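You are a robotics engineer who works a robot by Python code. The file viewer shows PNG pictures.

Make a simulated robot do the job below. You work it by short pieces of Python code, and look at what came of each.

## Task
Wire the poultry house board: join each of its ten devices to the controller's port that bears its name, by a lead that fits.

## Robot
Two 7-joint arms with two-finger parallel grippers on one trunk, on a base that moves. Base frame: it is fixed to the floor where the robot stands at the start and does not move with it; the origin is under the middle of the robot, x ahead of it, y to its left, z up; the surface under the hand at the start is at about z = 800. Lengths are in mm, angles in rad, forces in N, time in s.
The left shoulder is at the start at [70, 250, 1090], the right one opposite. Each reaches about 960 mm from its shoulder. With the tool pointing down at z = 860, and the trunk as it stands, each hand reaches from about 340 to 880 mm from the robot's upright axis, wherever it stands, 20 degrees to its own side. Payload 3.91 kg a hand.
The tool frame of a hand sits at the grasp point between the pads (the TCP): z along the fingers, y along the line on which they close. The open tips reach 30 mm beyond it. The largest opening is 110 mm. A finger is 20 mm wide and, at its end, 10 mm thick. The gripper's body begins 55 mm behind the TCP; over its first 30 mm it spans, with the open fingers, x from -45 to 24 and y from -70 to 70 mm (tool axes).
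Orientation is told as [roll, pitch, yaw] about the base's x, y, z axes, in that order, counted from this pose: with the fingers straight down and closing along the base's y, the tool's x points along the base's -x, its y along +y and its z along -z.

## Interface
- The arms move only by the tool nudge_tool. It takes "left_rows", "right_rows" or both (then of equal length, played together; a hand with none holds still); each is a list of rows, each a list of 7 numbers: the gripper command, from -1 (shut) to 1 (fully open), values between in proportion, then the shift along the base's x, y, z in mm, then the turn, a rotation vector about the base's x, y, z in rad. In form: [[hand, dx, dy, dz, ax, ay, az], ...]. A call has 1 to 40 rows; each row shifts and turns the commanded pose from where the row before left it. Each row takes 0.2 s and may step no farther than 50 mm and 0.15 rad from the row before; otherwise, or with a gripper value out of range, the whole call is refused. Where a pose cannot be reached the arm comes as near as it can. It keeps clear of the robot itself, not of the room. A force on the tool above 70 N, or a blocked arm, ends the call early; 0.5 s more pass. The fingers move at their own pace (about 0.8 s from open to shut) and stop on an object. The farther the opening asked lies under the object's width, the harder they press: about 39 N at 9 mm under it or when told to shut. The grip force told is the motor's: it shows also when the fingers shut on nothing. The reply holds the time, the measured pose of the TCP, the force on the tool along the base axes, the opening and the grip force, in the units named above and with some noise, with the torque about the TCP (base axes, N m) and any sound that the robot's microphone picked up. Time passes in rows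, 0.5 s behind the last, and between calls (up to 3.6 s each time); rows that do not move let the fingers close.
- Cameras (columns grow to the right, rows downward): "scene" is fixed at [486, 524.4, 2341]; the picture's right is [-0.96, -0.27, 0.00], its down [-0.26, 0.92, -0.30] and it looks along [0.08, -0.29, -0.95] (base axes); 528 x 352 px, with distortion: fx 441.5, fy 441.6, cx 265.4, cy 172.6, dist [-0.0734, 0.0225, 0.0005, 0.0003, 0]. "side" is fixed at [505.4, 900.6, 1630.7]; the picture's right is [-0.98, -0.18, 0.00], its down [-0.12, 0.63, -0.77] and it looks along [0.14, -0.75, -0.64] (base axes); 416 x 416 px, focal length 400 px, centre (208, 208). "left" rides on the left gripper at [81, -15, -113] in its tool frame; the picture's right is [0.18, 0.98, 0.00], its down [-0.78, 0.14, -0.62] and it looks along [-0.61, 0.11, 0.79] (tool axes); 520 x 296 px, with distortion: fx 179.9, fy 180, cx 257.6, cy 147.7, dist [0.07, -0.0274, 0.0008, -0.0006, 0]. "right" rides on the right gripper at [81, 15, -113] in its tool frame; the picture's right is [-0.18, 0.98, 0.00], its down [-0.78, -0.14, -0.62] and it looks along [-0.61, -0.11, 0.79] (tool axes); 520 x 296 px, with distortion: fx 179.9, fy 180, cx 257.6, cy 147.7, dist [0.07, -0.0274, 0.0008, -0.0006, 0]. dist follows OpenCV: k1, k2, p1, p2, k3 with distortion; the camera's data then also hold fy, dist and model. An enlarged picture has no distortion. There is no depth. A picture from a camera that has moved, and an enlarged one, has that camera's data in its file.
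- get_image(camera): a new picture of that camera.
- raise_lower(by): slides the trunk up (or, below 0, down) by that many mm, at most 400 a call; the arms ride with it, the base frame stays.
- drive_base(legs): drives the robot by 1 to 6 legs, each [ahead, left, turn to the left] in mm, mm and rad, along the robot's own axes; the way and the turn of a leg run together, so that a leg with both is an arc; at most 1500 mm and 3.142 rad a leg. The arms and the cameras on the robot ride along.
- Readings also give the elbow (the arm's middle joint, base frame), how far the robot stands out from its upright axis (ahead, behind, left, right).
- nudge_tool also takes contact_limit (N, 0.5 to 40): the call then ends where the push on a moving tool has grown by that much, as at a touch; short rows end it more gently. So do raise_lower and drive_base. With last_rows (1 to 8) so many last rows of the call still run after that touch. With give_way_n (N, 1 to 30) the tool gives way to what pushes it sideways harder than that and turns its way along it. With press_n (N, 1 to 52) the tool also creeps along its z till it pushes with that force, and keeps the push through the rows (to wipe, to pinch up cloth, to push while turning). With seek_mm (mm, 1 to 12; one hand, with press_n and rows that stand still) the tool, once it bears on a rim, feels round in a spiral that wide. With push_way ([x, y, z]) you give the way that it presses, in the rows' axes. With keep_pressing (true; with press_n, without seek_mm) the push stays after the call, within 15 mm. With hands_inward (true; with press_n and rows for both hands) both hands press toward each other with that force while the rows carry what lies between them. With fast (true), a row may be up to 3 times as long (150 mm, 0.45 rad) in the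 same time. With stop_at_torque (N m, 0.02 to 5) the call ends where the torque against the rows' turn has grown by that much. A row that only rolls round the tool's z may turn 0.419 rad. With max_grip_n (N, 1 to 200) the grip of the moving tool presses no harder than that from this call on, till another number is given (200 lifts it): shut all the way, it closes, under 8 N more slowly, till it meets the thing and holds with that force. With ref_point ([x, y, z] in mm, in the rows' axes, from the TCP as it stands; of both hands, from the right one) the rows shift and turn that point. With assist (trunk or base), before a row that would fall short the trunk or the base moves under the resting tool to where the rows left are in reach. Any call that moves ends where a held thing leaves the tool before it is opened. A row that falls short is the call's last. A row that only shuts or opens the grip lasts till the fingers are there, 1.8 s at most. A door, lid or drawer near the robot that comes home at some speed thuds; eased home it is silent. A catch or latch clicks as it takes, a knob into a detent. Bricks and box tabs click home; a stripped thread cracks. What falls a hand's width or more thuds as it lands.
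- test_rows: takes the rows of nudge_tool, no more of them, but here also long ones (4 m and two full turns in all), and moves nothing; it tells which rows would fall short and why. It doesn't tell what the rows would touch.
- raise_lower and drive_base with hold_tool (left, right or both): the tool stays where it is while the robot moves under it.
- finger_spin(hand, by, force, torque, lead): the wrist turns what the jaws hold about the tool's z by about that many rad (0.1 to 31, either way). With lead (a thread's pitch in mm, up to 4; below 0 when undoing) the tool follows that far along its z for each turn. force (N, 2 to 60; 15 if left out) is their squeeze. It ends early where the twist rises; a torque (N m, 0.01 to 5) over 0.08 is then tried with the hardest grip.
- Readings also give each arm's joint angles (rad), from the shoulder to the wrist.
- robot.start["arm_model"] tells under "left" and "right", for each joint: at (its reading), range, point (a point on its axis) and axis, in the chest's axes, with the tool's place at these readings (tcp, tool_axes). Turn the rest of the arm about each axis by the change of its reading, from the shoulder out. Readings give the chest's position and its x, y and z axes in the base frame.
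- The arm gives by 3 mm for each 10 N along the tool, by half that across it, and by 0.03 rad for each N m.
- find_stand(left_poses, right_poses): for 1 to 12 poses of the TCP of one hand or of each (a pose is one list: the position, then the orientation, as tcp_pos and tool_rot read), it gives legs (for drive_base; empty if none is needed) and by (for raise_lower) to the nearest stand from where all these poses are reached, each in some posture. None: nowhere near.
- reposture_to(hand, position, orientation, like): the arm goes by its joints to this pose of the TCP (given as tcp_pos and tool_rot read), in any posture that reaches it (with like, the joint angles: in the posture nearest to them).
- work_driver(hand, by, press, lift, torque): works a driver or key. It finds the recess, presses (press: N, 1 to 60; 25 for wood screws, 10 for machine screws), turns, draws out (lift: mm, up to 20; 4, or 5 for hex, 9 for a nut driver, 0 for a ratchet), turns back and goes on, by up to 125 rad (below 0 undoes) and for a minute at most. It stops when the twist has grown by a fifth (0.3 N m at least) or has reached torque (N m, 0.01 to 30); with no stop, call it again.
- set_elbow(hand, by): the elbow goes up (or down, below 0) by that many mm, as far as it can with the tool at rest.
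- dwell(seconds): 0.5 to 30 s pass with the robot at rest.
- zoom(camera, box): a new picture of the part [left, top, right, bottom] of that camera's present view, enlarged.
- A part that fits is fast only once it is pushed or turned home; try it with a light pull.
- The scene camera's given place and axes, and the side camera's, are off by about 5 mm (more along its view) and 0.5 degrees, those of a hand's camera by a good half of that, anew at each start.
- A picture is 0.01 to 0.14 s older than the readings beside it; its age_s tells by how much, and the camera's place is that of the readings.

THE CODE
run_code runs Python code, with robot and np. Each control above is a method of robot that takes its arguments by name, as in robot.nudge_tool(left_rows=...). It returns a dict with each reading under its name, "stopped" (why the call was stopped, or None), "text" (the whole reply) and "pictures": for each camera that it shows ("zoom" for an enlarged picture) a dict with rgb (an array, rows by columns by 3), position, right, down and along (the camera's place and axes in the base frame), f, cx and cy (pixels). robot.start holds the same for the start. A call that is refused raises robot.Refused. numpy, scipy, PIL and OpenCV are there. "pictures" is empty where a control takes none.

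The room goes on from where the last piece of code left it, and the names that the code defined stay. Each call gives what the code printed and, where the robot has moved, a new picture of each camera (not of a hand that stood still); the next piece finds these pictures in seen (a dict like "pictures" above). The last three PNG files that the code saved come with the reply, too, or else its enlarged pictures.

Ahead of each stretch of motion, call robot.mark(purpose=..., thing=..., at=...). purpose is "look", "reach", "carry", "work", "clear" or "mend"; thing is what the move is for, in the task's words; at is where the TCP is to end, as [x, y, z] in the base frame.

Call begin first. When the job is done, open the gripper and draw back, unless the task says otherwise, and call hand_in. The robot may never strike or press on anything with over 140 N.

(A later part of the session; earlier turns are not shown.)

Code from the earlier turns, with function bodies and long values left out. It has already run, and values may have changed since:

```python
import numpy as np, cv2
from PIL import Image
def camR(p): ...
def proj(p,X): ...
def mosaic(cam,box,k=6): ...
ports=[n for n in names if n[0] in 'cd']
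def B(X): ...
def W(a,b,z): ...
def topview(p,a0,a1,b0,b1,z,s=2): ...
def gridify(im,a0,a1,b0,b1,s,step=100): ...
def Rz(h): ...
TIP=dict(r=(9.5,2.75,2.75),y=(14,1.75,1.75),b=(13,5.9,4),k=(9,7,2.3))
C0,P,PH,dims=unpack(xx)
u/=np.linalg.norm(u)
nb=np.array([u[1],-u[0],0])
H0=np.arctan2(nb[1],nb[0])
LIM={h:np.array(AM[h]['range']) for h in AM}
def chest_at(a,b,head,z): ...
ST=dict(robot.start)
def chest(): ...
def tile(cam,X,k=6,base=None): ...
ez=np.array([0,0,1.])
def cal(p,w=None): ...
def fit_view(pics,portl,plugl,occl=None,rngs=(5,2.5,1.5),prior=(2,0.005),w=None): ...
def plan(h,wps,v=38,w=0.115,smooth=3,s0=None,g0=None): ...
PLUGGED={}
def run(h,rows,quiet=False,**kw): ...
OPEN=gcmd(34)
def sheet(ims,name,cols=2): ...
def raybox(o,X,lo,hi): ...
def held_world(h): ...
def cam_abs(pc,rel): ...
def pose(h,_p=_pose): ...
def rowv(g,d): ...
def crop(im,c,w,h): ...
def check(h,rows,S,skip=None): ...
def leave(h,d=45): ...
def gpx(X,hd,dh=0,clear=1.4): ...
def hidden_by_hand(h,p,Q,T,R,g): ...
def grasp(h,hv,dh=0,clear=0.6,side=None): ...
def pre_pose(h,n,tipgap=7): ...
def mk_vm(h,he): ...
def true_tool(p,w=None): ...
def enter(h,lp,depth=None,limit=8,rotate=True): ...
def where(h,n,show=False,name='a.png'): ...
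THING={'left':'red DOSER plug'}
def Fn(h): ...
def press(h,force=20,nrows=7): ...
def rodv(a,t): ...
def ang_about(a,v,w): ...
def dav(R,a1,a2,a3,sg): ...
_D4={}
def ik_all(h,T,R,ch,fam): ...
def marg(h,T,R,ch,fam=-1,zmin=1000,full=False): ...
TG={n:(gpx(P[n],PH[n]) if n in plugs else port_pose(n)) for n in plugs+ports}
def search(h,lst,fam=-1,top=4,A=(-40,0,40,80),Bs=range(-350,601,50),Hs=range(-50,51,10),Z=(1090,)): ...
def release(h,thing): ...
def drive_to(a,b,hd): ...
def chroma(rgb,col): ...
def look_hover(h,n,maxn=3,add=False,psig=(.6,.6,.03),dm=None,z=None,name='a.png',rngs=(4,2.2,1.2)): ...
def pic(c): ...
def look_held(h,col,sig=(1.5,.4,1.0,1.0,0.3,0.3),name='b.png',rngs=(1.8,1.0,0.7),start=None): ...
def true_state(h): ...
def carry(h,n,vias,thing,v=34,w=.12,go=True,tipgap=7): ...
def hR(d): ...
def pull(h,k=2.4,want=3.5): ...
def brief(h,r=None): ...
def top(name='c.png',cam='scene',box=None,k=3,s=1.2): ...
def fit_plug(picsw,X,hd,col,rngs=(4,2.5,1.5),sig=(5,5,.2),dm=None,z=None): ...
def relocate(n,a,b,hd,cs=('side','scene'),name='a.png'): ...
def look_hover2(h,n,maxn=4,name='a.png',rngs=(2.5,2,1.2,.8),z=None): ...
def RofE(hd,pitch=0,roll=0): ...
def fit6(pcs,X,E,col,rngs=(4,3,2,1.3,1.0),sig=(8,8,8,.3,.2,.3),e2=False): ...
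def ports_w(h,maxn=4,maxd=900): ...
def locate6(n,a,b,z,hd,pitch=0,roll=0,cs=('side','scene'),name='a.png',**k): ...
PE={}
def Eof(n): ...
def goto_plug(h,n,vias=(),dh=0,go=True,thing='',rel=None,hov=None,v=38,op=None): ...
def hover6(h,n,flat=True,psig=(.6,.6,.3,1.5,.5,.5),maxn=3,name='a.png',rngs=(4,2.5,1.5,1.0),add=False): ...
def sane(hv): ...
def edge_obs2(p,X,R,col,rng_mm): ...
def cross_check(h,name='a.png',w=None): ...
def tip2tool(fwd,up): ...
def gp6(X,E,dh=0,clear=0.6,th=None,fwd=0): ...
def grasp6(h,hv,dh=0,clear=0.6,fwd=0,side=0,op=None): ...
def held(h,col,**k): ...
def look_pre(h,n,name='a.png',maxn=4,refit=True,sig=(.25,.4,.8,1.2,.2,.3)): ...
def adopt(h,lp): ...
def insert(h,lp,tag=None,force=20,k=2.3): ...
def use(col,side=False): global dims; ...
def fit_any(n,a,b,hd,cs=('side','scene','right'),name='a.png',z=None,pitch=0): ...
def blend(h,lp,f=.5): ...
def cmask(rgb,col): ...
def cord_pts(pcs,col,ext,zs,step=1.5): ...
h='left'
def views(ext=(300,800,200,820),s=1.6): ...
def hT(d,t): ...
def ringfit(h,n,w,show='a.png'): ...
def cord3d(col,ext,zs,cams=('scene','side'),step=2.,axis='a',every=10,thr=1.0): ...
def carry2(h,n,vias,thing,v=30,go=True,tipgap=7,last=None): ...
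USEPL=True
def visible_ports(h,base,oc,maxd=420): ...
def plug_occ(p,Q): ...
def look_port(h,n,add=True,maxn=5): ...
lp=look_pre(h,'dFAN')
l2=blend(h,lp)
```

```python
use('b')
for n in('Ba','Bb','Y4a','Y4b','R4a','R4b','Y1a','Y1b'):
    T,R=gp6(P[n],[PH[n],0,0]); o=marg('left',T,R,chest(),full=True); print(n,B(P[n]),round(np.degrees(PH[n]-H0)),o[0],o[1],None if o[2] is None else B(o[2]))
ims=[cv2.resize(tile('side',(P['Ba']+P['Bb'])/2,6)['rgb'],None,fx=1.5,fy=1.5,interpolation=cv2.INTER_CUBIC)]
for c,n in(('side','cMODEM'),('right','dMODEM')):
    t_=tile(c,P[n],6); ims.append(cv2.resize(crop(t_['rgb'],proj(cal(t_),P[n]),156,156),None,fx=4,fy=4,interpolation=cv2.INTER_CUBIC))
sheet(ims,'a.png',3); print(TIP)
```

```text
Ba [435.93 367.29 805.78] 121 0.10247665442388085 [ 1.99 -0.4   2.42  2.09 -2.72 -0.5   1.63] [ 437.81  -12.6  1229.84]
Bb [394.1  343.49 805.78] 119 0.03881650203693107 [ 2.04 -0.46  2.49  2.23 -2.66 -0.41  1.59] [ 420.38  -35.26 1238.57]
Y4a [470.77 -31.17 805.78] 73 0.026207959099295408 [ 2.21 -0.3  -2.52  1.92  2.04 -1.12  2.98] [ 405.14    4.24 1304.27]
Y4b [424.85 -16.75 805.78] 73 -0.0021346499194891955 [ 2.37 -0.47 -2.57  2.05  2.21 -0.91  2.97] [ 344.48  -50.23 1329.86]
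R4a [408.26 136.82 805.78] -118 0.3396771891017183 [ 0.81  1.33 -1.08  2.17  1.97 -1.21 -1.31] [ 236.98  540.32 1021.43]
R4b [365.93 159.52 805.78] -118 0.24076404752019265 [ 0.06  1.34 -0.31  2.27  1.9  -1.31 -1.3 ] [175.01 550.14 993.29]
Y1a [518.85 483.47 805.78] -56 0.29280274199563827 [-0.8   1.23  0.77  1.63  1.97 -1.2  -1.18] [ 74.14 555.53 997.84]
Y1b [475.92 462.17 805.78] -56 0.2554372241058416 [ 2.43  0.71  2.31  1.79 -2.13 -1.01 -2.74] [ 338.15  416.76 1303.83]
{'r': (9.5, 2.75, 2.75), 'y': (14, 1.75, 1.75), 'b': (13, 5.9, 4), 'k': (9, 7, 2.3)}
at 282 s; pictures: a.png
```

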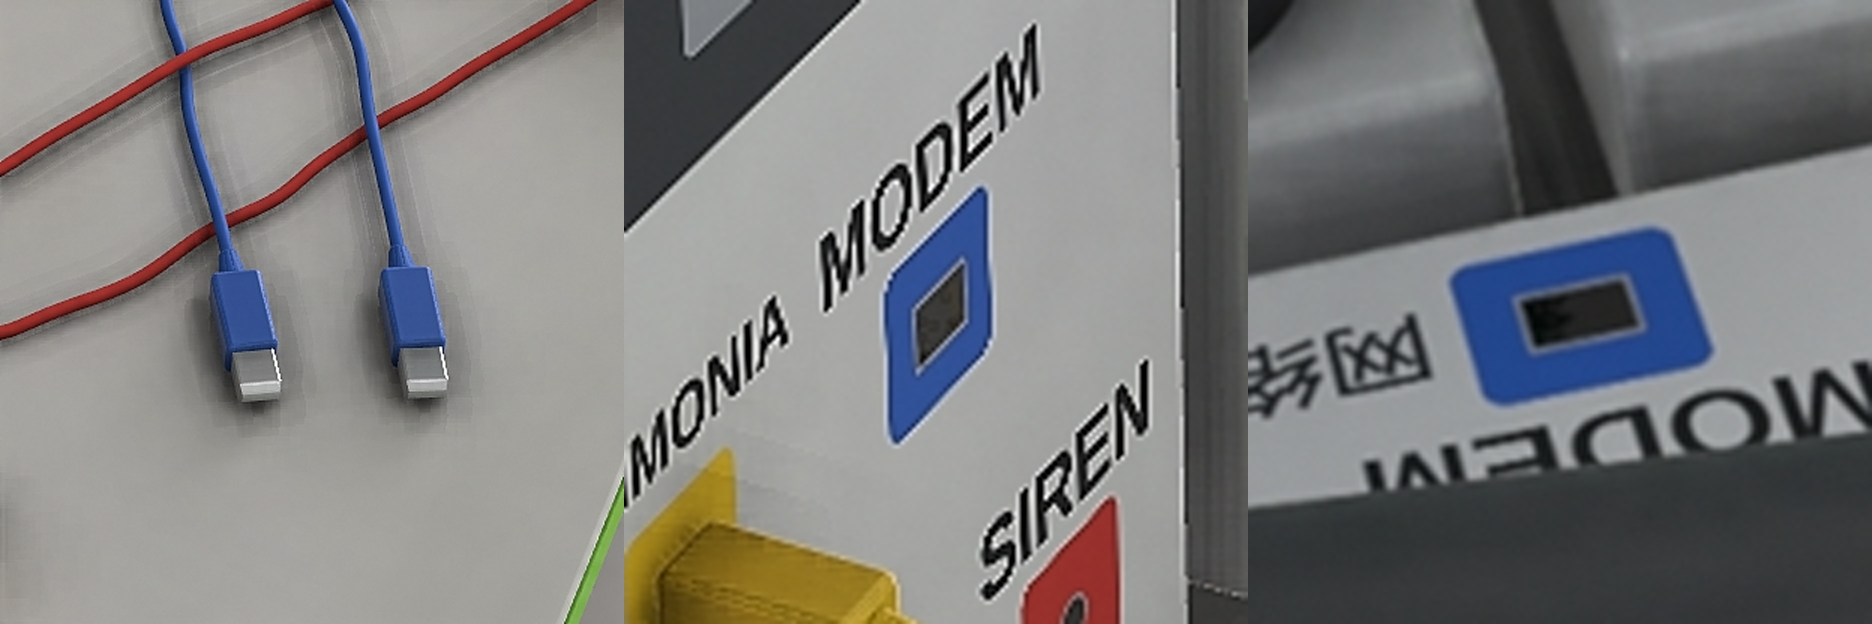

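```python
def margN(h,T,R,ch,full=False):
    o=ik_all(h,T,R,ch,-1)
    if o is None: return (-1,None,None) if full else -1
    q,el=o; mg=np.minimum(q-LIM[h][:,0],LIM[h][:,1]-q); mg[:,3]=min(q[0,3]-0.35,LIM[h][3,1]-q[0,3]); mg[:,1]+=.1
    s=1 if h=='left' else -1
    m=np.minimum(mg.min(1),(el[:,2]-1000)/300+.3); m[(el[:,2]<970)|(el[:,2]>1260)]=-1
    if h=='left': m[(q[:,4]<-0.2)|(q[:,2]>-0.2)]=-1
    i=m.argmax(); return (m[i],q[i],el[i]) if full else m[i]
print(list(TG.keys()))
use('b')
for n in('Ba','Bb','Y4a','Y4b','R4a','R4b','Y1a','Y1b'): TG[n]=gp6(P[n],[PH[n],0,0])
cp,cR=chest(); print(B(cp),np.degrees(np.arctan2(cR[1,0],cR[0,0])-H0))
names=['Bb','Ba','cMODEM','dMODEM','R4a','R4b','cSIREN','dSIREN','Y4a','Y4b','cTEMP','dTEMP','Y1a','Y1b','cWATER','dWATER']
TAB={}
for a in(-60,10):
    for b in range(-650,1,50):
        for hd in(-30,-15,0,15,30,45):
            ch=chest_at(a,b,H0+np.radians(hd),cp[2]); TAB[a,b,hd]=dict(zip(names,[margN('left',*TG[n],ch) for n in names]))
def best(lst,top=5):
    o=sorted([(round(float(min(v[n] for n in lst)),2),k) for k,v in TAB.items()],reverse=True)[:top]; print(lst,o)
best(['Bb','Ba','cMODEM','dMODEM']); best(['Bb','cMODEM','dMODEM','R4a','R4b','cSIREN','dSIREN']); best(['Y4a','Y4b']); best(['Y4a','Y4b','cTEMP']); best(['Y4a','cTEMP']);best(['Y4a','cTEMP','Bb','cMODEM','dMODEM']); best(['Y4a','dTEMP'])
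```

```text
['Ba', 'Bb', 'Ka', 'Kb', 'R1a', 'R1b', 'R2a', 'R2b', 'R3a', 'R3b', 'R4a', 'R4b', 'Y1a', 'Y1b', 'Y2a', 'Y2b', 'Y3a', 'Y3b', 'Y4a', 'Y4b', 'cAMM', 'cDOSER', 'cFAN', 'cHUM', 'cLAMP', 'cMODEM', 'cSCALE', 'cSIREN', 'cTEMP', 'cWATER', 'dAMM', 'dDOSER', 'dFAN', 'dHUM', 'dLAMP', 'dMODEM', 'dSCALE', 'dSIREN', 'dTEMP', 'dWATER']
[  15.22  -73.96 1090.2 ] -6.209351591909279
['Bb', 'Ba', 'cMODEM', 'dMODEM'] [(0.54, (10, -550, 0)), (0.49, (10, -500, 15)), (0.49, (-60, -500, 0)), (0.45, (10, -500, 0)), (0.44, (-60, -450, 15))]
['Bb', 'cMODEM', 'dMODEM', 'R4a', 'R4b', 'cSIREN', 'dSIREN'] [(0.39, (10, -400, 15)), (0.38, (-60, -400, 15)), (0.36, (10, -400, 30)), (0.36, (10, -450, 15)), (0.36, (-60, -350, 15))]
['Y4a', 'Y4b'] [(0.6, (10, -650, 45)), (0.6, (-60, -650, 30)), (0.59, (10, -600, 45)), (0.59, (10, -650, 30)), (0.58, (-60, -650, 45))]
['Y4a', 'Y4b', 'cTEMP'] [(0.34, (10, -300, 30)), (0.34, (10, -450, 15)), (0.34, (-60, -300, 15)), (0.34, (-60, -350, 15)), (0.33, (10, -350, 30))]
['Y4a', 'cTEMP'] [(0.42, (10, -300, 30)), (0.41, (-60, -300, 15)), (0.38, (10, -450, 15)), (0.37, (10, -400, 15)), (0.37, (-60, -250, 15))]
['Y4a', 'cTEMP', 'Bb', 'cMODEM', 'dMODEM'] [(0.38, (10, -450, 15)), (0.37, (10, -400, 15)), (0.35, (-60, -300, 15)), (0.35, (-60, -450, 0)), (0.34, (-60, -350, 15))]
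['Y4a', 'dTEMP'] [(0.2, (-60, 0, 0)), (0.19, (-60, -50, 0)), (0.18, (-60, -50, 15)), (0.17, (-60, -100, 0)), (0.17, (-60, -150, 0))]
at 282 s; pictures: none, as the robot has not moved
```

```python
best(['Bb','Ba','cMODEM','dMODEM','R4a','R4b','cSIREN','dSIREN','Y4a','Y4b','cTEMP'],8); print(TAB[10,-400,15]); print(ST['stands out'])
m=mosaic('scene',[300,0,528,260],4); Image.fromarray(m['rgb']).save('a.png')
m2=mosaic('side',[250,60,416,330],4); Image.fromarray(m2['rgb']).save('b.png')
ext=(-500,500,-1000,200)
Image.fromarray(np.hstack([gridify(topview(cal(mm),*ext,0,.7),*ext,.7) for mm in(m,m2)])).save('c.png')
```

```text
['Bb', 'Ba', 'cMODEM', 'dMODEM', 'R4a', 'R4b', 'cSIREN', 'dSIREN', 'Y4a', 'Y4b', 'cTEMP'] [(0.34, (10, -450, 15)), (0.34, (-60, -300, 15)), (0.34, (-60, -350, 15)), (0.33, (10, -400, 15)), (0.3, (-60, -350, 0)), (0.3, (-60, -400, 0)), (0.3, (-60, -450, 0)), (0.27, (10, -350, 15))]
{'Bb': np.float64(0.38570480372734384), 'Ba': np.float64(0.42883012882995186), 'cMODEM': np.float64(0.752855856133486), 'dMODEM': np.float64(0.7356285957555556), 'R4a': np.float64(0.4174324703488388), 'R4b': np.float64(0.401120502351767), 'cSIREN': np.float64(0.6535929420405053), 'dSIREN': np.float64(0.840386655757799), 'Y4a': np.float64(0.3680618526159174), 'Y4b': np.float64(0.3322858482459812), 'cTEMP': np.float64(0.6276898864351881), 'dTEMP': -1, 'Y1a': -1, 'Y1b': -1, 'cWATER': np.float64(0.3632134734634028), 'dWATER': -1}
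[771.0, 290.0, 315.0, 550.0]
at 282 s; pictures: a.png, b.png, c.png
```

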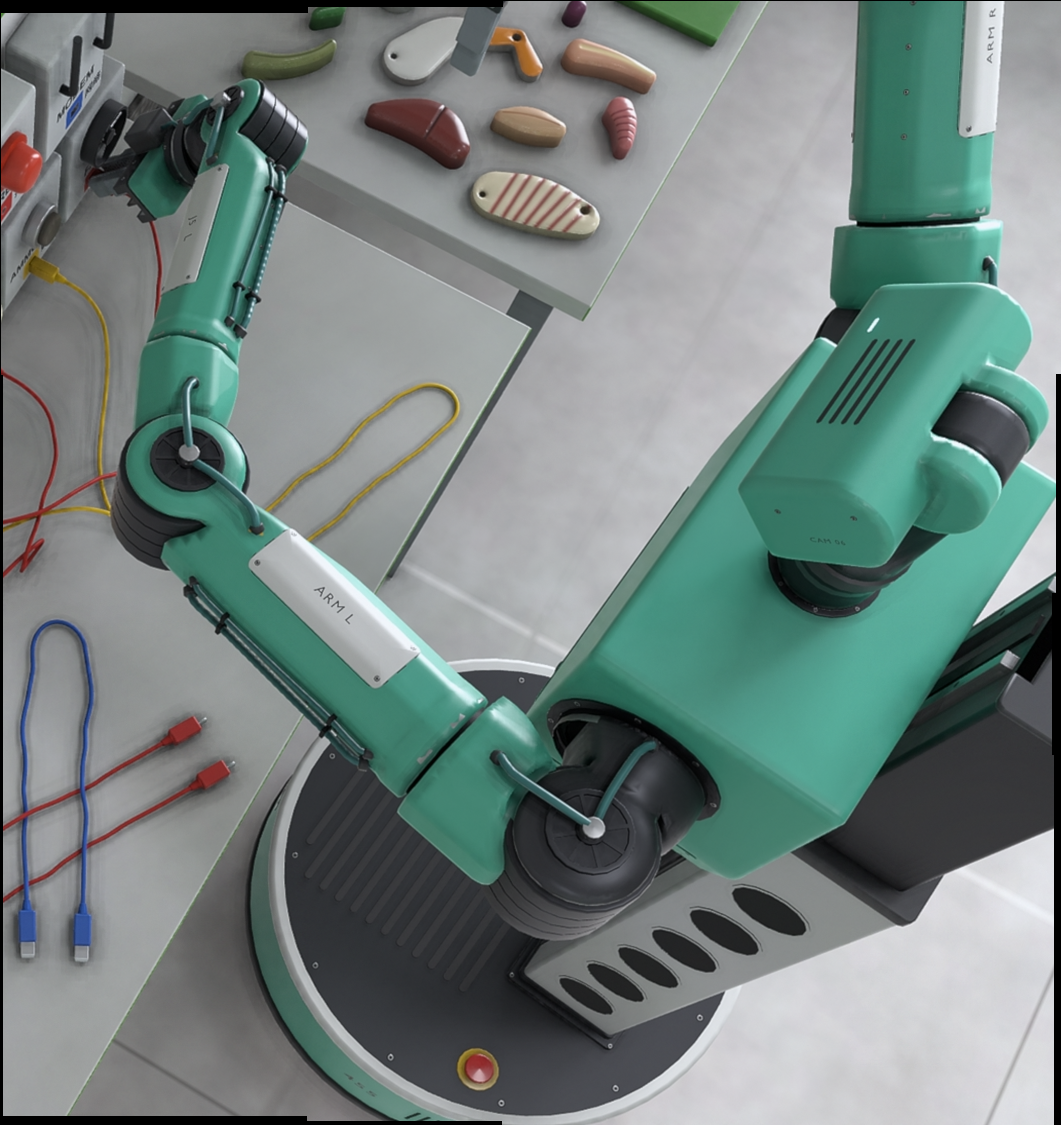

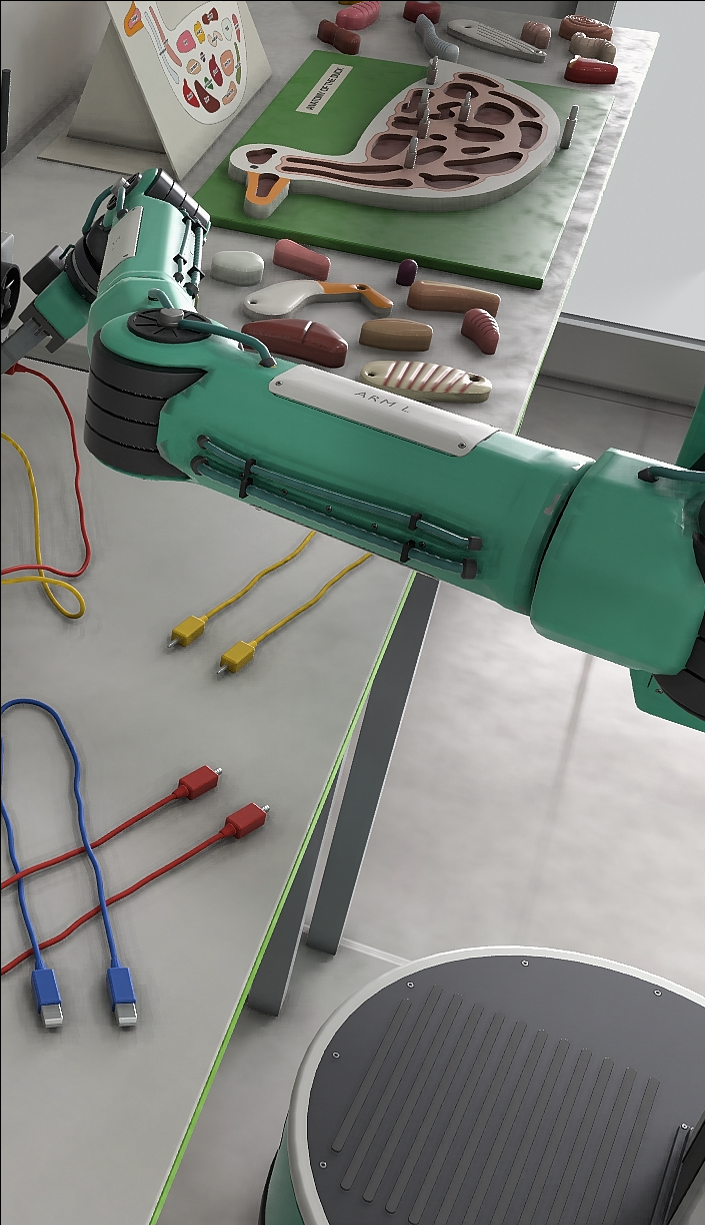

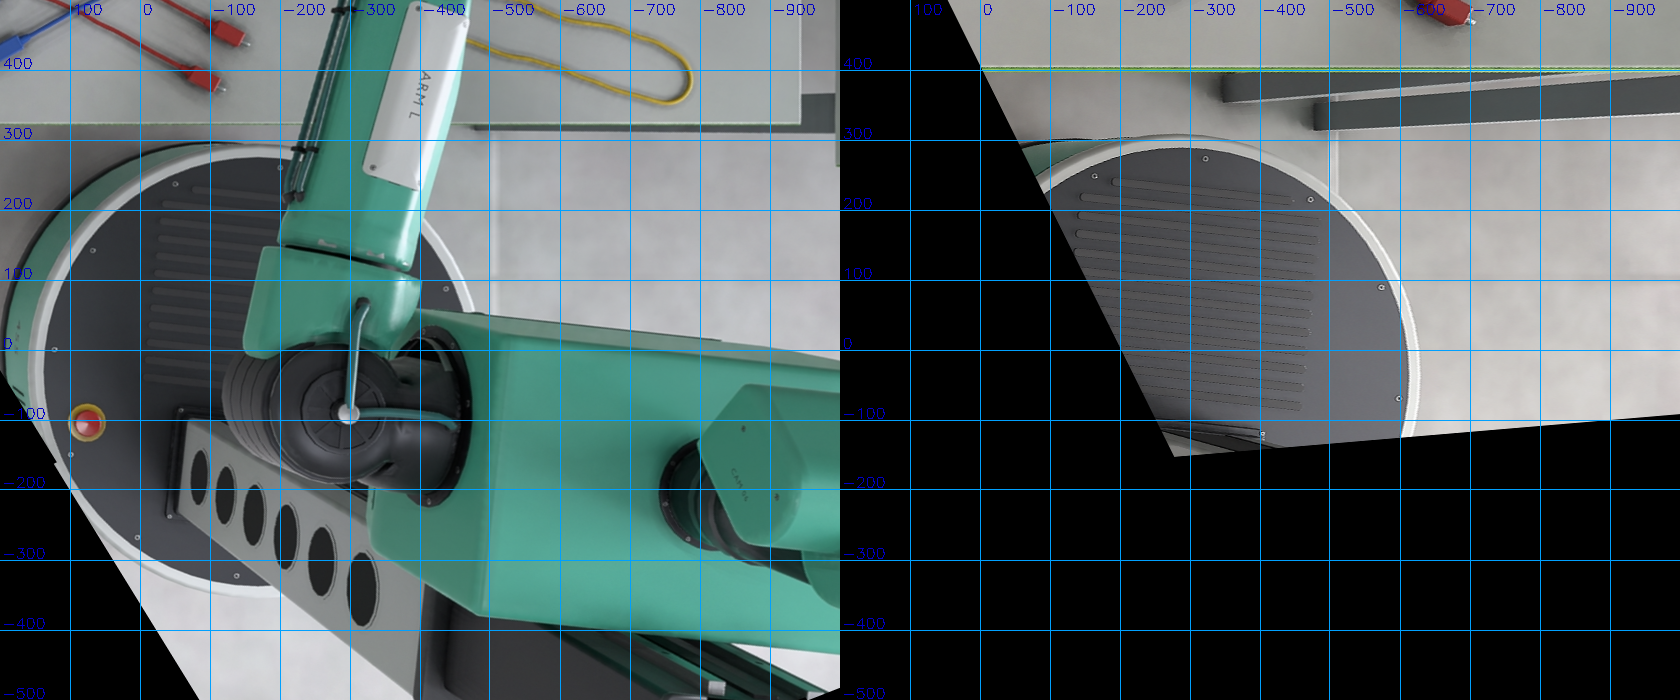

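```python
use('r')
rows,S=plan(h,[leave(h),(W(630,-260,960),hR(0),OPEN,24)],g0=OPEN,smooth=2); check(h,rows,S,'dFAN')
robot.mark(purpose='clear',thing='red lead for the fan',at=W(630,-260,960).tolist())
run(h,[rowv(OPEN,0*nb)],quiet=True); run(h,rows)
Tg,Rg=gp6(P['Bb'],[PH['Bb'],0,0])
robot.mark(purpose='reach',thing='blue lead for the modem',at=Tg.tolist())
r=drive_to(-50,-350,15); brief(h,r); print(r['text'][:300])
top('c.png')
```

```text
8 rows; every row is in reach | f_table=49.0@0 f_face=3.8@0 f_knob=9.4@1 b_face=21.4@0 b_knob=7.9@0 | {'q': array([ 1.64,  0.02, -1.6 ,  1.52,  0.94, -1.58,  1.62]), 'margin': np.float64(0.27), 'elbow_min': 1066, 'err': np.float64(0.0), 'elbow': array([ 504.,  110., 1115.])}
t=284.5 tcp=[ 628.15 -261.89  961.  ] hd=-0.3 roll=0.1 tilt=39.9 F=[0.21 0.37 0.7 ] w=33.6 gf=0.0 q=[ 1.64  0.01 -1.6   1.53  0.94 -1.58  1.63] el=[ 504.  112. 1116.]
base [ -51.77 -345.35    0.  ] 15.137668339303385 None
t=287.1 tcp=[ 594.86 -296.53  960.8 ] hd=21.3 roll=0.2 tilt=39.8 F=[ 0.47  0.55 -0.7 ] w=33.6 gf=0.1 q=[ 1.64  0.01 -1.6   1.53  0.94 -1.58  1.63] el=[ 343.    4. 1118.]
time_s: 287.1
left_tcp_pos: [491.0, -448.0, 960.8]
left_tool_rot: [0.005, -0.694, 0.091]
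left_force: [0.6, 0.4, -0.7]
left_wrist_torque: [0.0, 0.03, 0.04]
left_grip_width: 33.6
left_gripper_force: 0.1
left_joint angles: [1.635, 0.014, -1.604, 1.531, 0.939, -1.583, 1.627]
left_elbow: [330.8, -90.0, 1
at 287 s; pictures: scene, right, left, side, c.png
```

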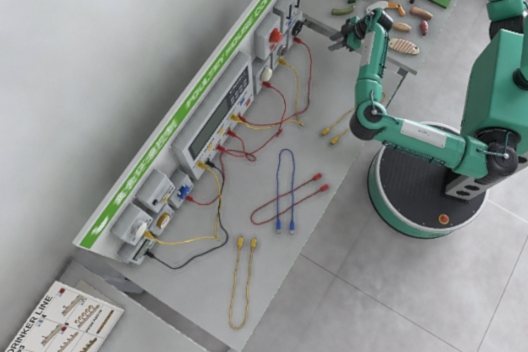

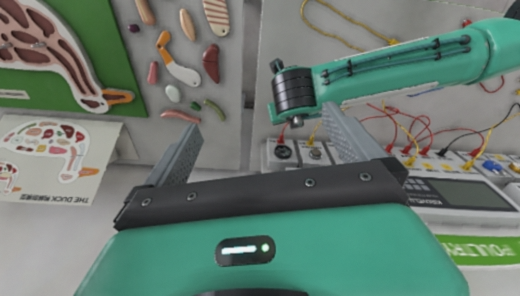

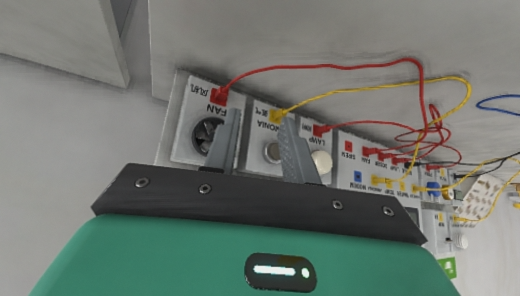

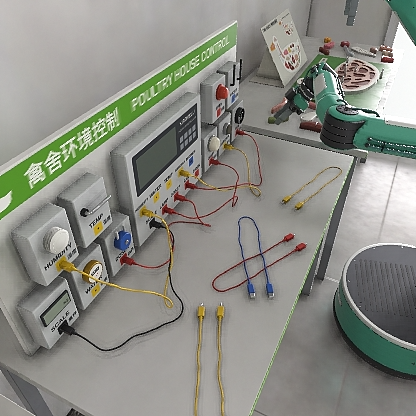

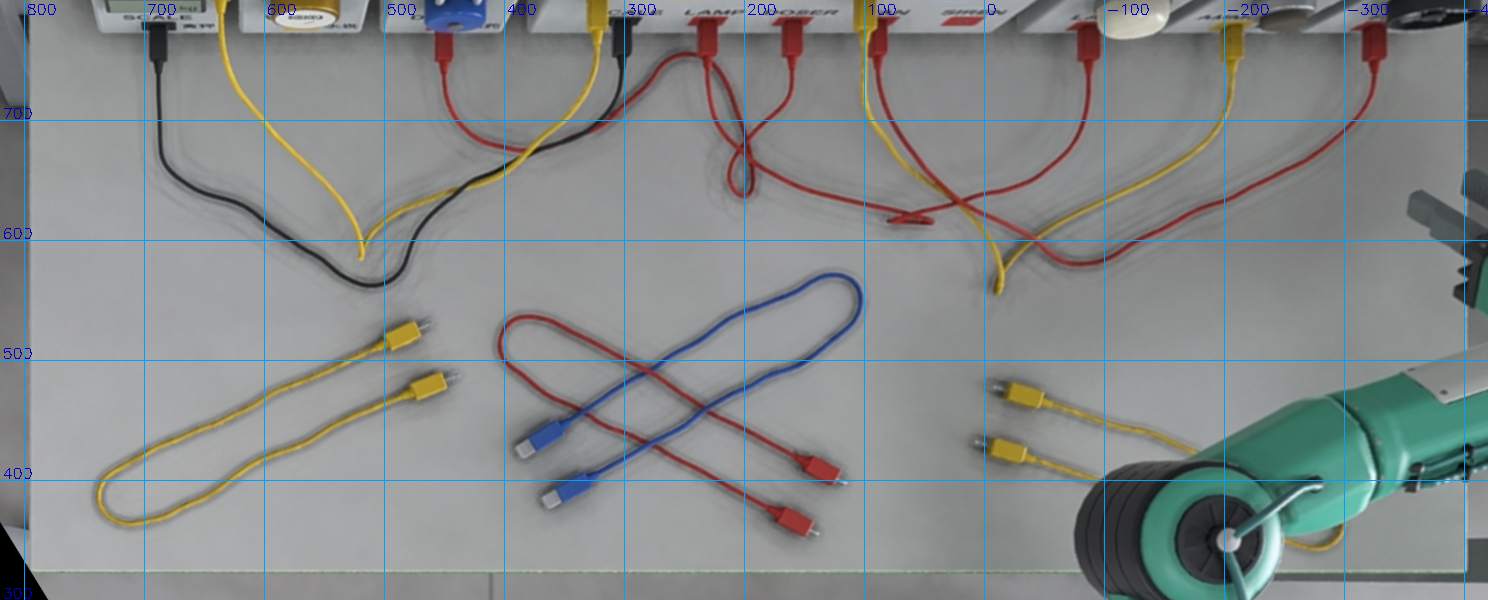

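```python
USEPL=False
print(ports_w('left')); print(ports_w('right'))
fit_any('Bc',436,367,121,cs=('side','scene'),name='b.png')
fit_any('Bd',394,343.5,119,cs=('side','scene'))
goto_plug('left','Bd',vias=[(W(520,0,980),hR(55)),(W(430,280,960),hR(110))],thing='blue lead for the modem',go=False,v=42)
```

```text
view left [-0.13 -0.67 -0.08] [ 1.26  0.52 -0.56] ['cSIREN', 'cMODEM', 'cTEMP', 'cMODEM', 'cTEMP', 'cWATER', 'cMODEM', 'cTEMP', 'cWATER'] 0.22
(array([-0.13, -0.67, -0.08,  0.  ,  0.  , -0.  ]), {'position': array([ 358.7, -476.3,  994.6]), 'right': array([-0.23,  0.97, -0.11]), 'down': array([0.19, 0.16, 0.97]), 'along': array([ 0.96,  0.2 , -0.22]), 'f': 179.9, 'cx': 257.6, 'cy': 147.7, 'fy': 180.0, 'dist': array([ 0.07, -0.03,  0.  , -0.  ,  0.  ]), 'model': 'radial', 'age_s': 0.024, 'rgb': array([[[143, 143, 137],
        [142, 142, 136],
        [141, 142, 135],
        ...,
        [156, 155, 151],
        [155, 154, 150],
        [156, 156, 151]],

       [[142, 143, 137],
        [141, 142, 135],
        [141, 142, 136],
        ...,
        [156, 156, 151],
        [156, 156, 151],
        [155, 155, 150]],

       [[142, 143, 136],
        [140, 140, 134],
        [142, 142, 136],
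        ...,
        [154, 155, 149],
        [156, 156, 151],
        [156, 155, 151]],

       ...,

       [[170, 170, 168],
        [169, 169, 167],
        [171, 170, 169],
        ...,
        [199, 196, 192],
        [198, 196, 193],
        [196, 195, 191]],

       [[168, 168, 167],
        [171, 170, 168],
        [172, 171, 169],
        ...,
        [197, 194, 191],
        [198, 196, 192],
        [196, 194, 190]],

       [[168, 169, 167],
        [170, 170, 167],
        [169, 170, 167],
        ...,
        [198, 195, 192],
        [197, 195, 192],
        [197, 194, 191]]], shape=(296, 520, 3), dtype=uint8), 'cam': 'left'})
view right [ 0.59 -0.31  0.45] [ 0.17 -1.28 -1.  ] ['cTEMP'] 0.28
(array([ 0.59, -0.31,  0.45,  0.  , -0.  , -0.  ]), {'position': array([ 240. , -497.9, 1414.6]), 'right': array([ 0.19,  0.98, -0.  ]), 'down': array([ 0.78, -0.15,  0.61]), 'along': array([ 0.6 , -0.12, -0.79]), 'f': 179.9, 'cx': 257.6, 'cy': 147.7, 'fy': 180.0, 'dist': array([ 0.07, -0.03,  0.  , -0.  ,  0.  ]), 'model': 'radial', 'age_s': 0.046, 'rgb': array([[[ 91,  63,  60],
        [ 94,  66,  63],
        [ 97,  67,  64],
        ...,
        [ 55,  58,  58],
        [ 56,  58,  59],
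        [ 58,  59,  60]],

       [[ 91,  63,  60],
        [ 94,  65,  63],
        [ 97,  68,  65],
        ...,
        [ 53,  57,  57],
        [ 54,  58,  59],
        [ 55,  58,  59]],

       [[ 87,  61,  58],
        [ 91,  64,  61],
        [ 95,  67,  64],
        ...,
        [ 50,  55,  56],
        [ 51,  56,  57],
        [ 50,  55,  57]],

       ...,

       [[180, 180, 180],
        [179, 180, 179],
        [179, 179, 178],
        ...,
        [182, 183, 181],
        [181, 183, 181],
        [181, 183, 181]],

       [[181, 180, 180],
        [179, 179, 178],
        [179, 179, 178],
        ...,
        [183, 183, 182],
        [182, 184, 182],
        [181, 183, 181]],

       [[182, 181, 180],
        [180, 180, 179],
        [178, 178, 177],
        ...,
        [183, 184, 182],
        [183, 184, 182],
        [181, 183, 181]]], shape=(296, 520, 3), dtype=uint8), 'cam': 'right'})
0 [436.69 366.21 807.76] [122.22   1.38   9.09] [34, 35] 57.7
45 [437.62 364.82 806.17] [123.7    8.22  79.49] [33, 35] 40.1
90 [437.48 364.88 804.64] [123.07   2.65  76.94] [33, 33] 52.7
-45 [436.72 366.15 807.97] [123.19   6.26 -67.06] [32, 35] 51.5
=> [436.69 366.21 807.76] [122.22   1.38   9.09] flat
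0 [394.16 343.11 808.39] [119.1    3.23  10.12] [33, 34] 56.1
45 [394.45 342.6  806.1 ] [120.49  10.73  79.54] [33, 35] 40.7
90 [394.42 342.42 804.59] [119.79   2.83  77.28] [33, 34] 53.4
-45 [393.9  343.7  808.95] [120.37   7.78 -66.25] [33, 36] 57.0
=> [393.9  343.7  808.95] [120.37   7.78  23.75] on its side
22 rows; every row is in reach | f_table=51.5@22 | {'q': array([ 1.49,  1.02, -1.59,  1.46,  1.11, -1.84,  2.24]), 'margin': np.float64(0.02), 'elbow_min': 1076, 'err': np.float64(0.0), 'elbow': array([  86.,  290., 1076.])}
at grasp {'f_table': 6.5, 'b_table': 30.8} margin 0.44
at 287 s; pictures: scene, side, b.png, a.png
```

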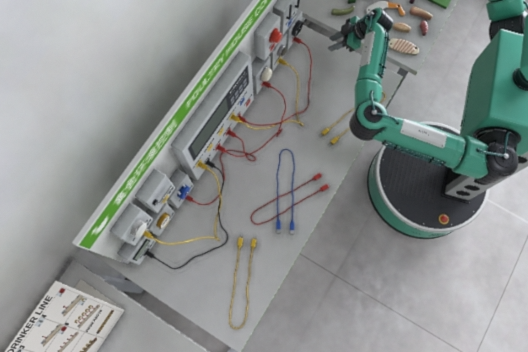

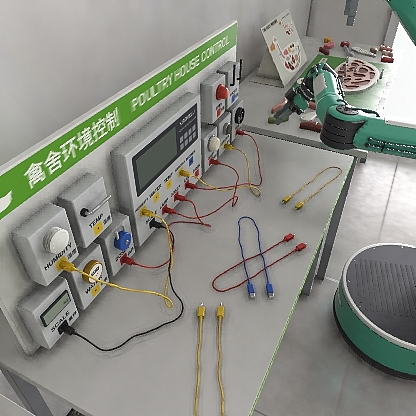

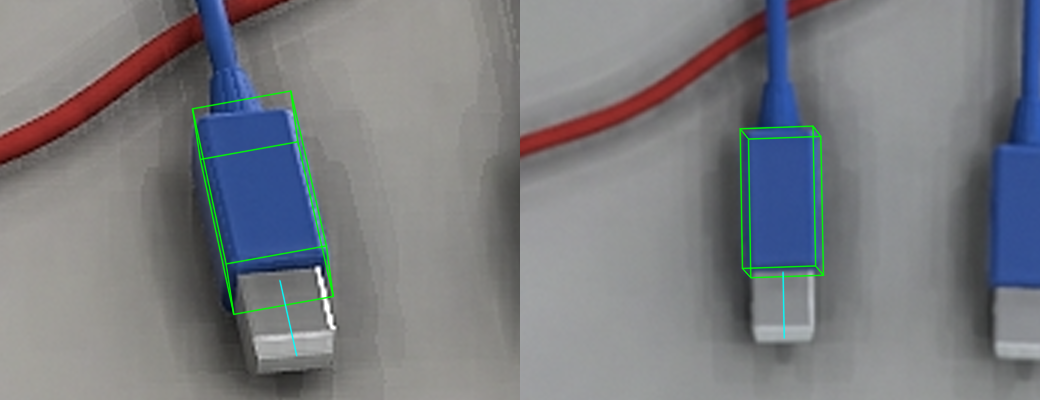

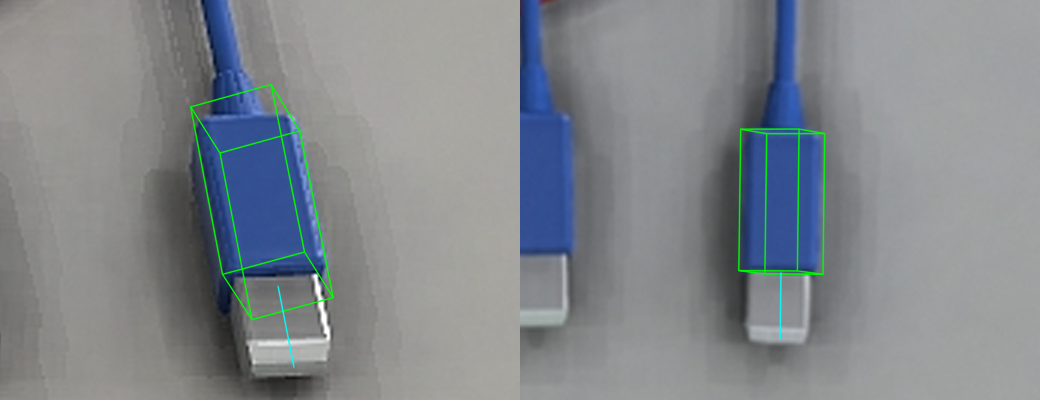

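```python
use('b')
def drawbox(im,pc,X,R,lo,hi,sc,c):
    C=np.array([[x,y,z] for x in(lo[0],hi[0]) for y in(lo[1],hi[1]) for z in(lo[2],hi[2])]); q=(proj(pc,X+C@R.T)+.5)*sc-.5
    for i in range(8):
        for k in(1,2,4):
            if not i&k: cv2.line(im,tuple(np.round(q[i]*16).astype(int)),tuple(np.round(q[i|k]*16).astype(int)),c,1,cv2.LINE_AA,4)
def showB(pcs,X,R,name='a.png',sc=4,wh=(620,620)):
    out=[]
    for pc in pcs:
        im=cv2.resize(pc['rgb'],None,fx=sc,fy=sc,interpolation=cv2.INTER_CUBIC); t=TIP['b']
        drawbox(im,pc,X,R,-dims/2,dims/2,sc,(0,255,0)); drawbox(im,pc,X,R,(dims[0]/2,-t[1],-t[2]),(dims[0]/2+t[0],t[1],t[2]),sc,(255,0,255))
        out.append(crop(im,proj(pc,X+R[:,0]*5)*sc,*wh))
    sheet(out,name,len(out))
X=P['Bb']; R=Rz(PH['Bb'])
showB([cal(tile(c,X,6)) for c in('side','scene')],X,R)
```

```text
at 287 s; pictures: a.png
```

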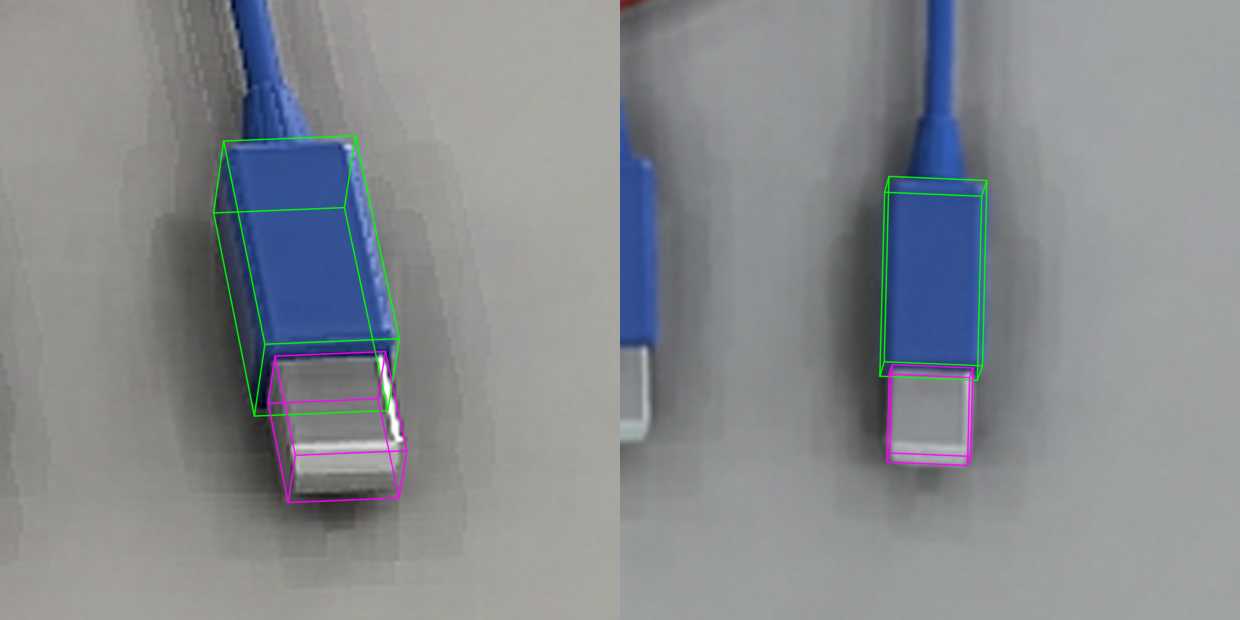

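```python
use('b'); PE.pop('Bb',None)
goto_plug('left','Bb',vias=[(W(530,-20,950),hR(50)),(W(440,240,910),hR(95))],thing='blue lead for the modem',go=False,v=42,hov=ez*38)
```

```text
21 rows; every row is in reach | f_table=39.4@21 | {'q': array([ 1.48,  0.98, -1.65,  1.46,  1.01, -1.88,  2.26]), 'margin': np.float64(0.09), 'elbow_min': 1072, 'err': np.float64(0.0), 'elbow': array([ 101.,  284., 1072.])}
at grasp {'f_table': 1.4, 'b_table': 23.1} margin 0.36
at 287 s; pictures: scene, side
```

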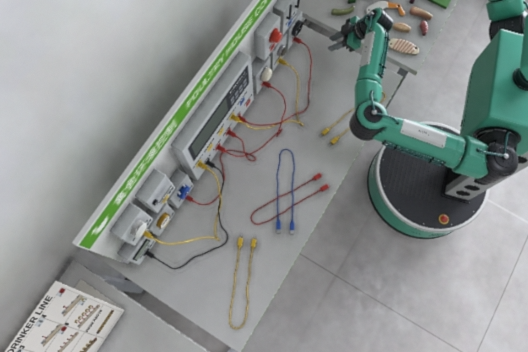

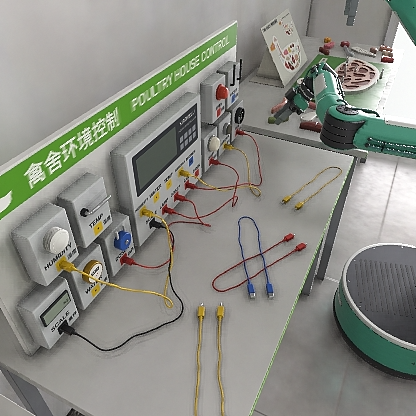

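```python
goto_plug('left','Bb',vias=[(W(530,-20,950),hR(50)),(W(440,240,910),hR(95))],thing='blue lead for the modem',go=True,v=42,hov=ez*38)
hv=hover6(h,'Bb'); print(sane(hv))
```

```text
21 rows; every row is in reach | f_table=39.4@21 | {'q': array([ 1.48,  0.98, -1.65,  1.46,  1.01, -1.88,  2.26]), 'margin': np.float64(0.09), 'elbow_min': 1072, 'err': np.float64(0.0), 'elbow': array([ 101.,  284., 1072.])}
at grasp {'f_table': 1.4, 'b_table': 23.1} margin 0.36
t=292.3 tcp=[402.83 327.23 867.5 ] hd=119.0 roll=0.1 tilt=40.1 F=[ 0.45  0.23 -0.7 ] w=33.6 gf=0.1 q=[ 1.51  0.98 -1.67  1.48  1.03 -1.89  2.27] el=[ 101.  288. 1074.]
hover Bb w [-0.09 -0.64 -0.34] [-0.19 -0.06  0.07] [] 29 edge px 0.54 plug moved [-0.03  0.19  0.  ] [0.39 0.   0.  ] true-read [ 0.98 -1.19  0.71]
True
at 292 s; pictures: scene, left, side, a.png
```

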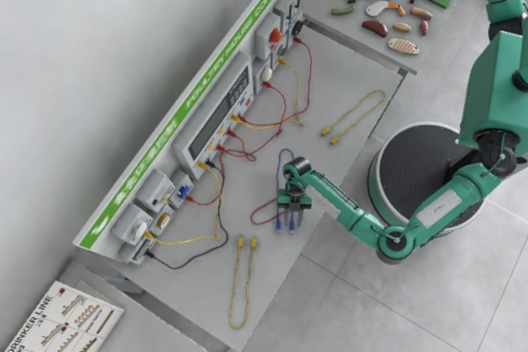

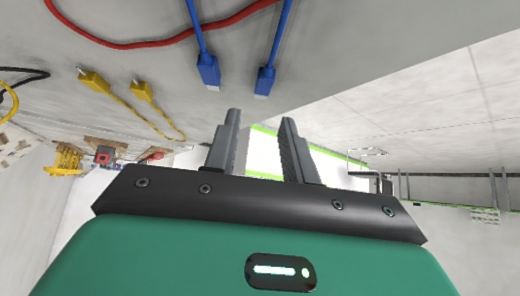

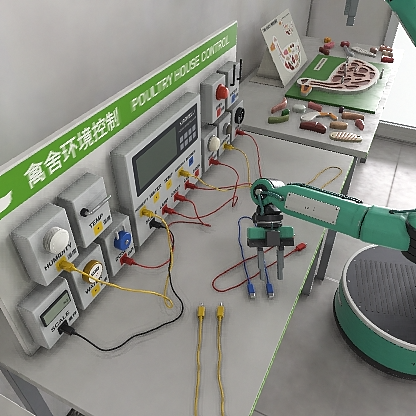

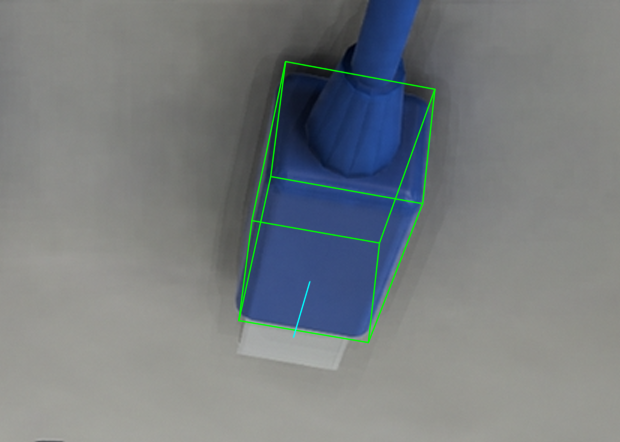

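```python
grasp6(h,hv,clear=0.7); p=held(h,'b')
```

```text
{'f_table': (0.7, 6)}
t=294.3 tcp=[401.51 330.39 829.3 ] hd=120.0 roll=-0.2 tilt=40.2 F=[ 0.25 -0.14  2.2 ] w=13.4 gf=39.0 q=[ 1.45  0.97 -1.67  1.45  1.01 -1.84  2.31] el=[ 102.  284. 1057.]
inhand n 48 rms 0.62 v [-0.17  0.44  0.3   0.56 -0.   -0.08] tool [ 2.28  1.17 28.04] rot vs nominal [0.02 0.62 0.06]
held: rel [  2.85 -22.56 154.73] plug centre from fingertip centre (fwd,side,up) [-2.17  0.44 -0.6 ] rot [-0.08  0.56 -0.  ] tilt 40.1 z-ZC 0.61
at 294 s; pictures: scene, left, side, b.png
```

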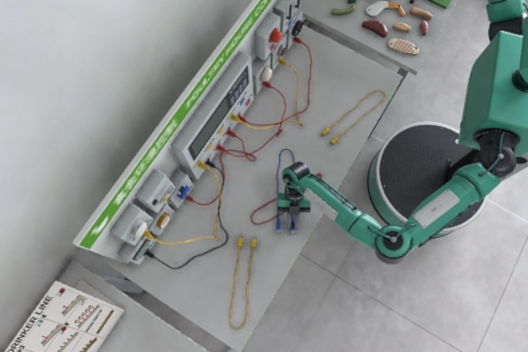

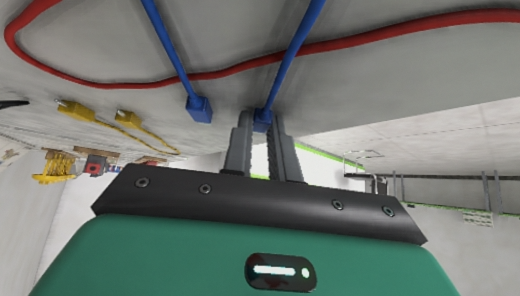

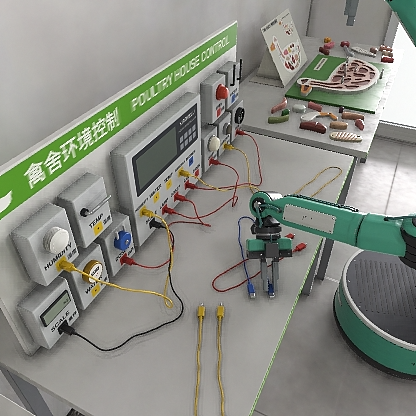

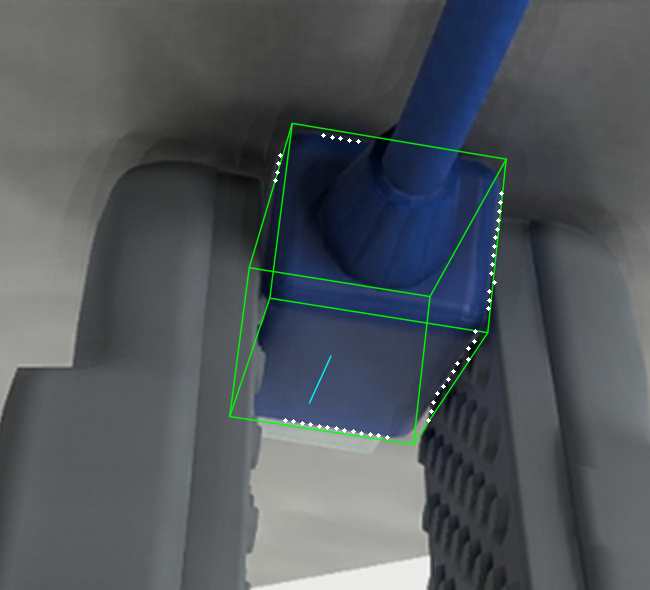

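```python
THING[h]='blue lead for the modem'
T,R=pose(h)
wps=[(T+ez*45-R[:,2]*12,R,-1,20),(W(470,230,1020),hT(75,50),-1,34),(W(540,60,1180),hT(30,60),-1,34),(W(555,-70,1290),hT(5,68),-1,22)]
rows,S=plan(h,wps,s0=true_state(h),w=.13); check(h,rows,S); print(_D4['left'].max())
```

```text
26 rows; every row is in reach | f_table=0.8@0 b_table=22.5@0 | {'q': array([ 2.03,  0.63, -1.41,  1.81,  1.01, -1.29,  1.09]), 'margin': np.float64(0.07), 'elbow_min': 1054, 'err': np.float64(0.0), 'elbow': array([ 183.,  204., 1239.])}
770.9687098748562
at 294 s; pictures: scene, side
```

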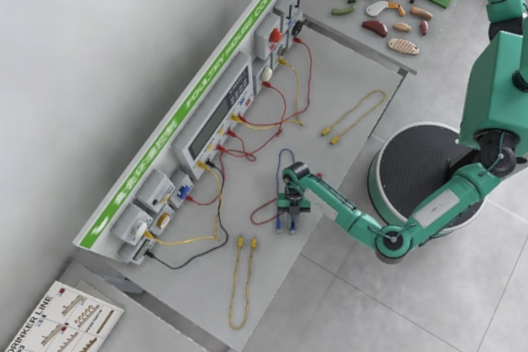

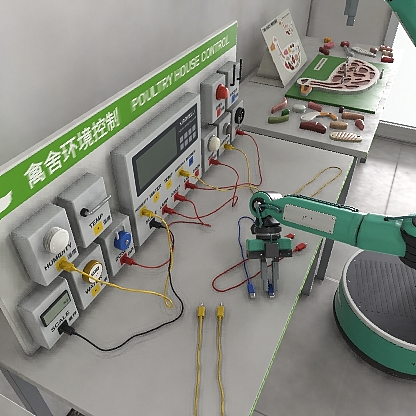

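```python
robot.mark(purpose='carry',thing=THING[h],at=wps[-1][0].tolist()); run(h,rows)
def views2(ext=(300,800,-300,560),s=1.5):
    ps=mosaic('scene',[200,40,400,280],4)
    Image.fromarray(gridify(topview(cal(ps),*ext,804,s),*ext,s)).save('c.png')
    m=mosaic('side',[150,120,360,330],5); Image.fromarray(m['rgb']).save('b.png')
views2()
```

```text
t=300.5 tcp=[ 554.46  -68.68 1291.2 ] hd=5.1 roll=-0.0 tilt=68.0 F=[-0.26  1.28 -0.5 ] w=13.4 gf=38.8 q=[ 2.04  0.64 -1.4   1.82  1.02 -1.3   1.09] el=[ 180.  206. 1242.]
at 301 s; pictures: scene, left, side, c.png, b.png
```

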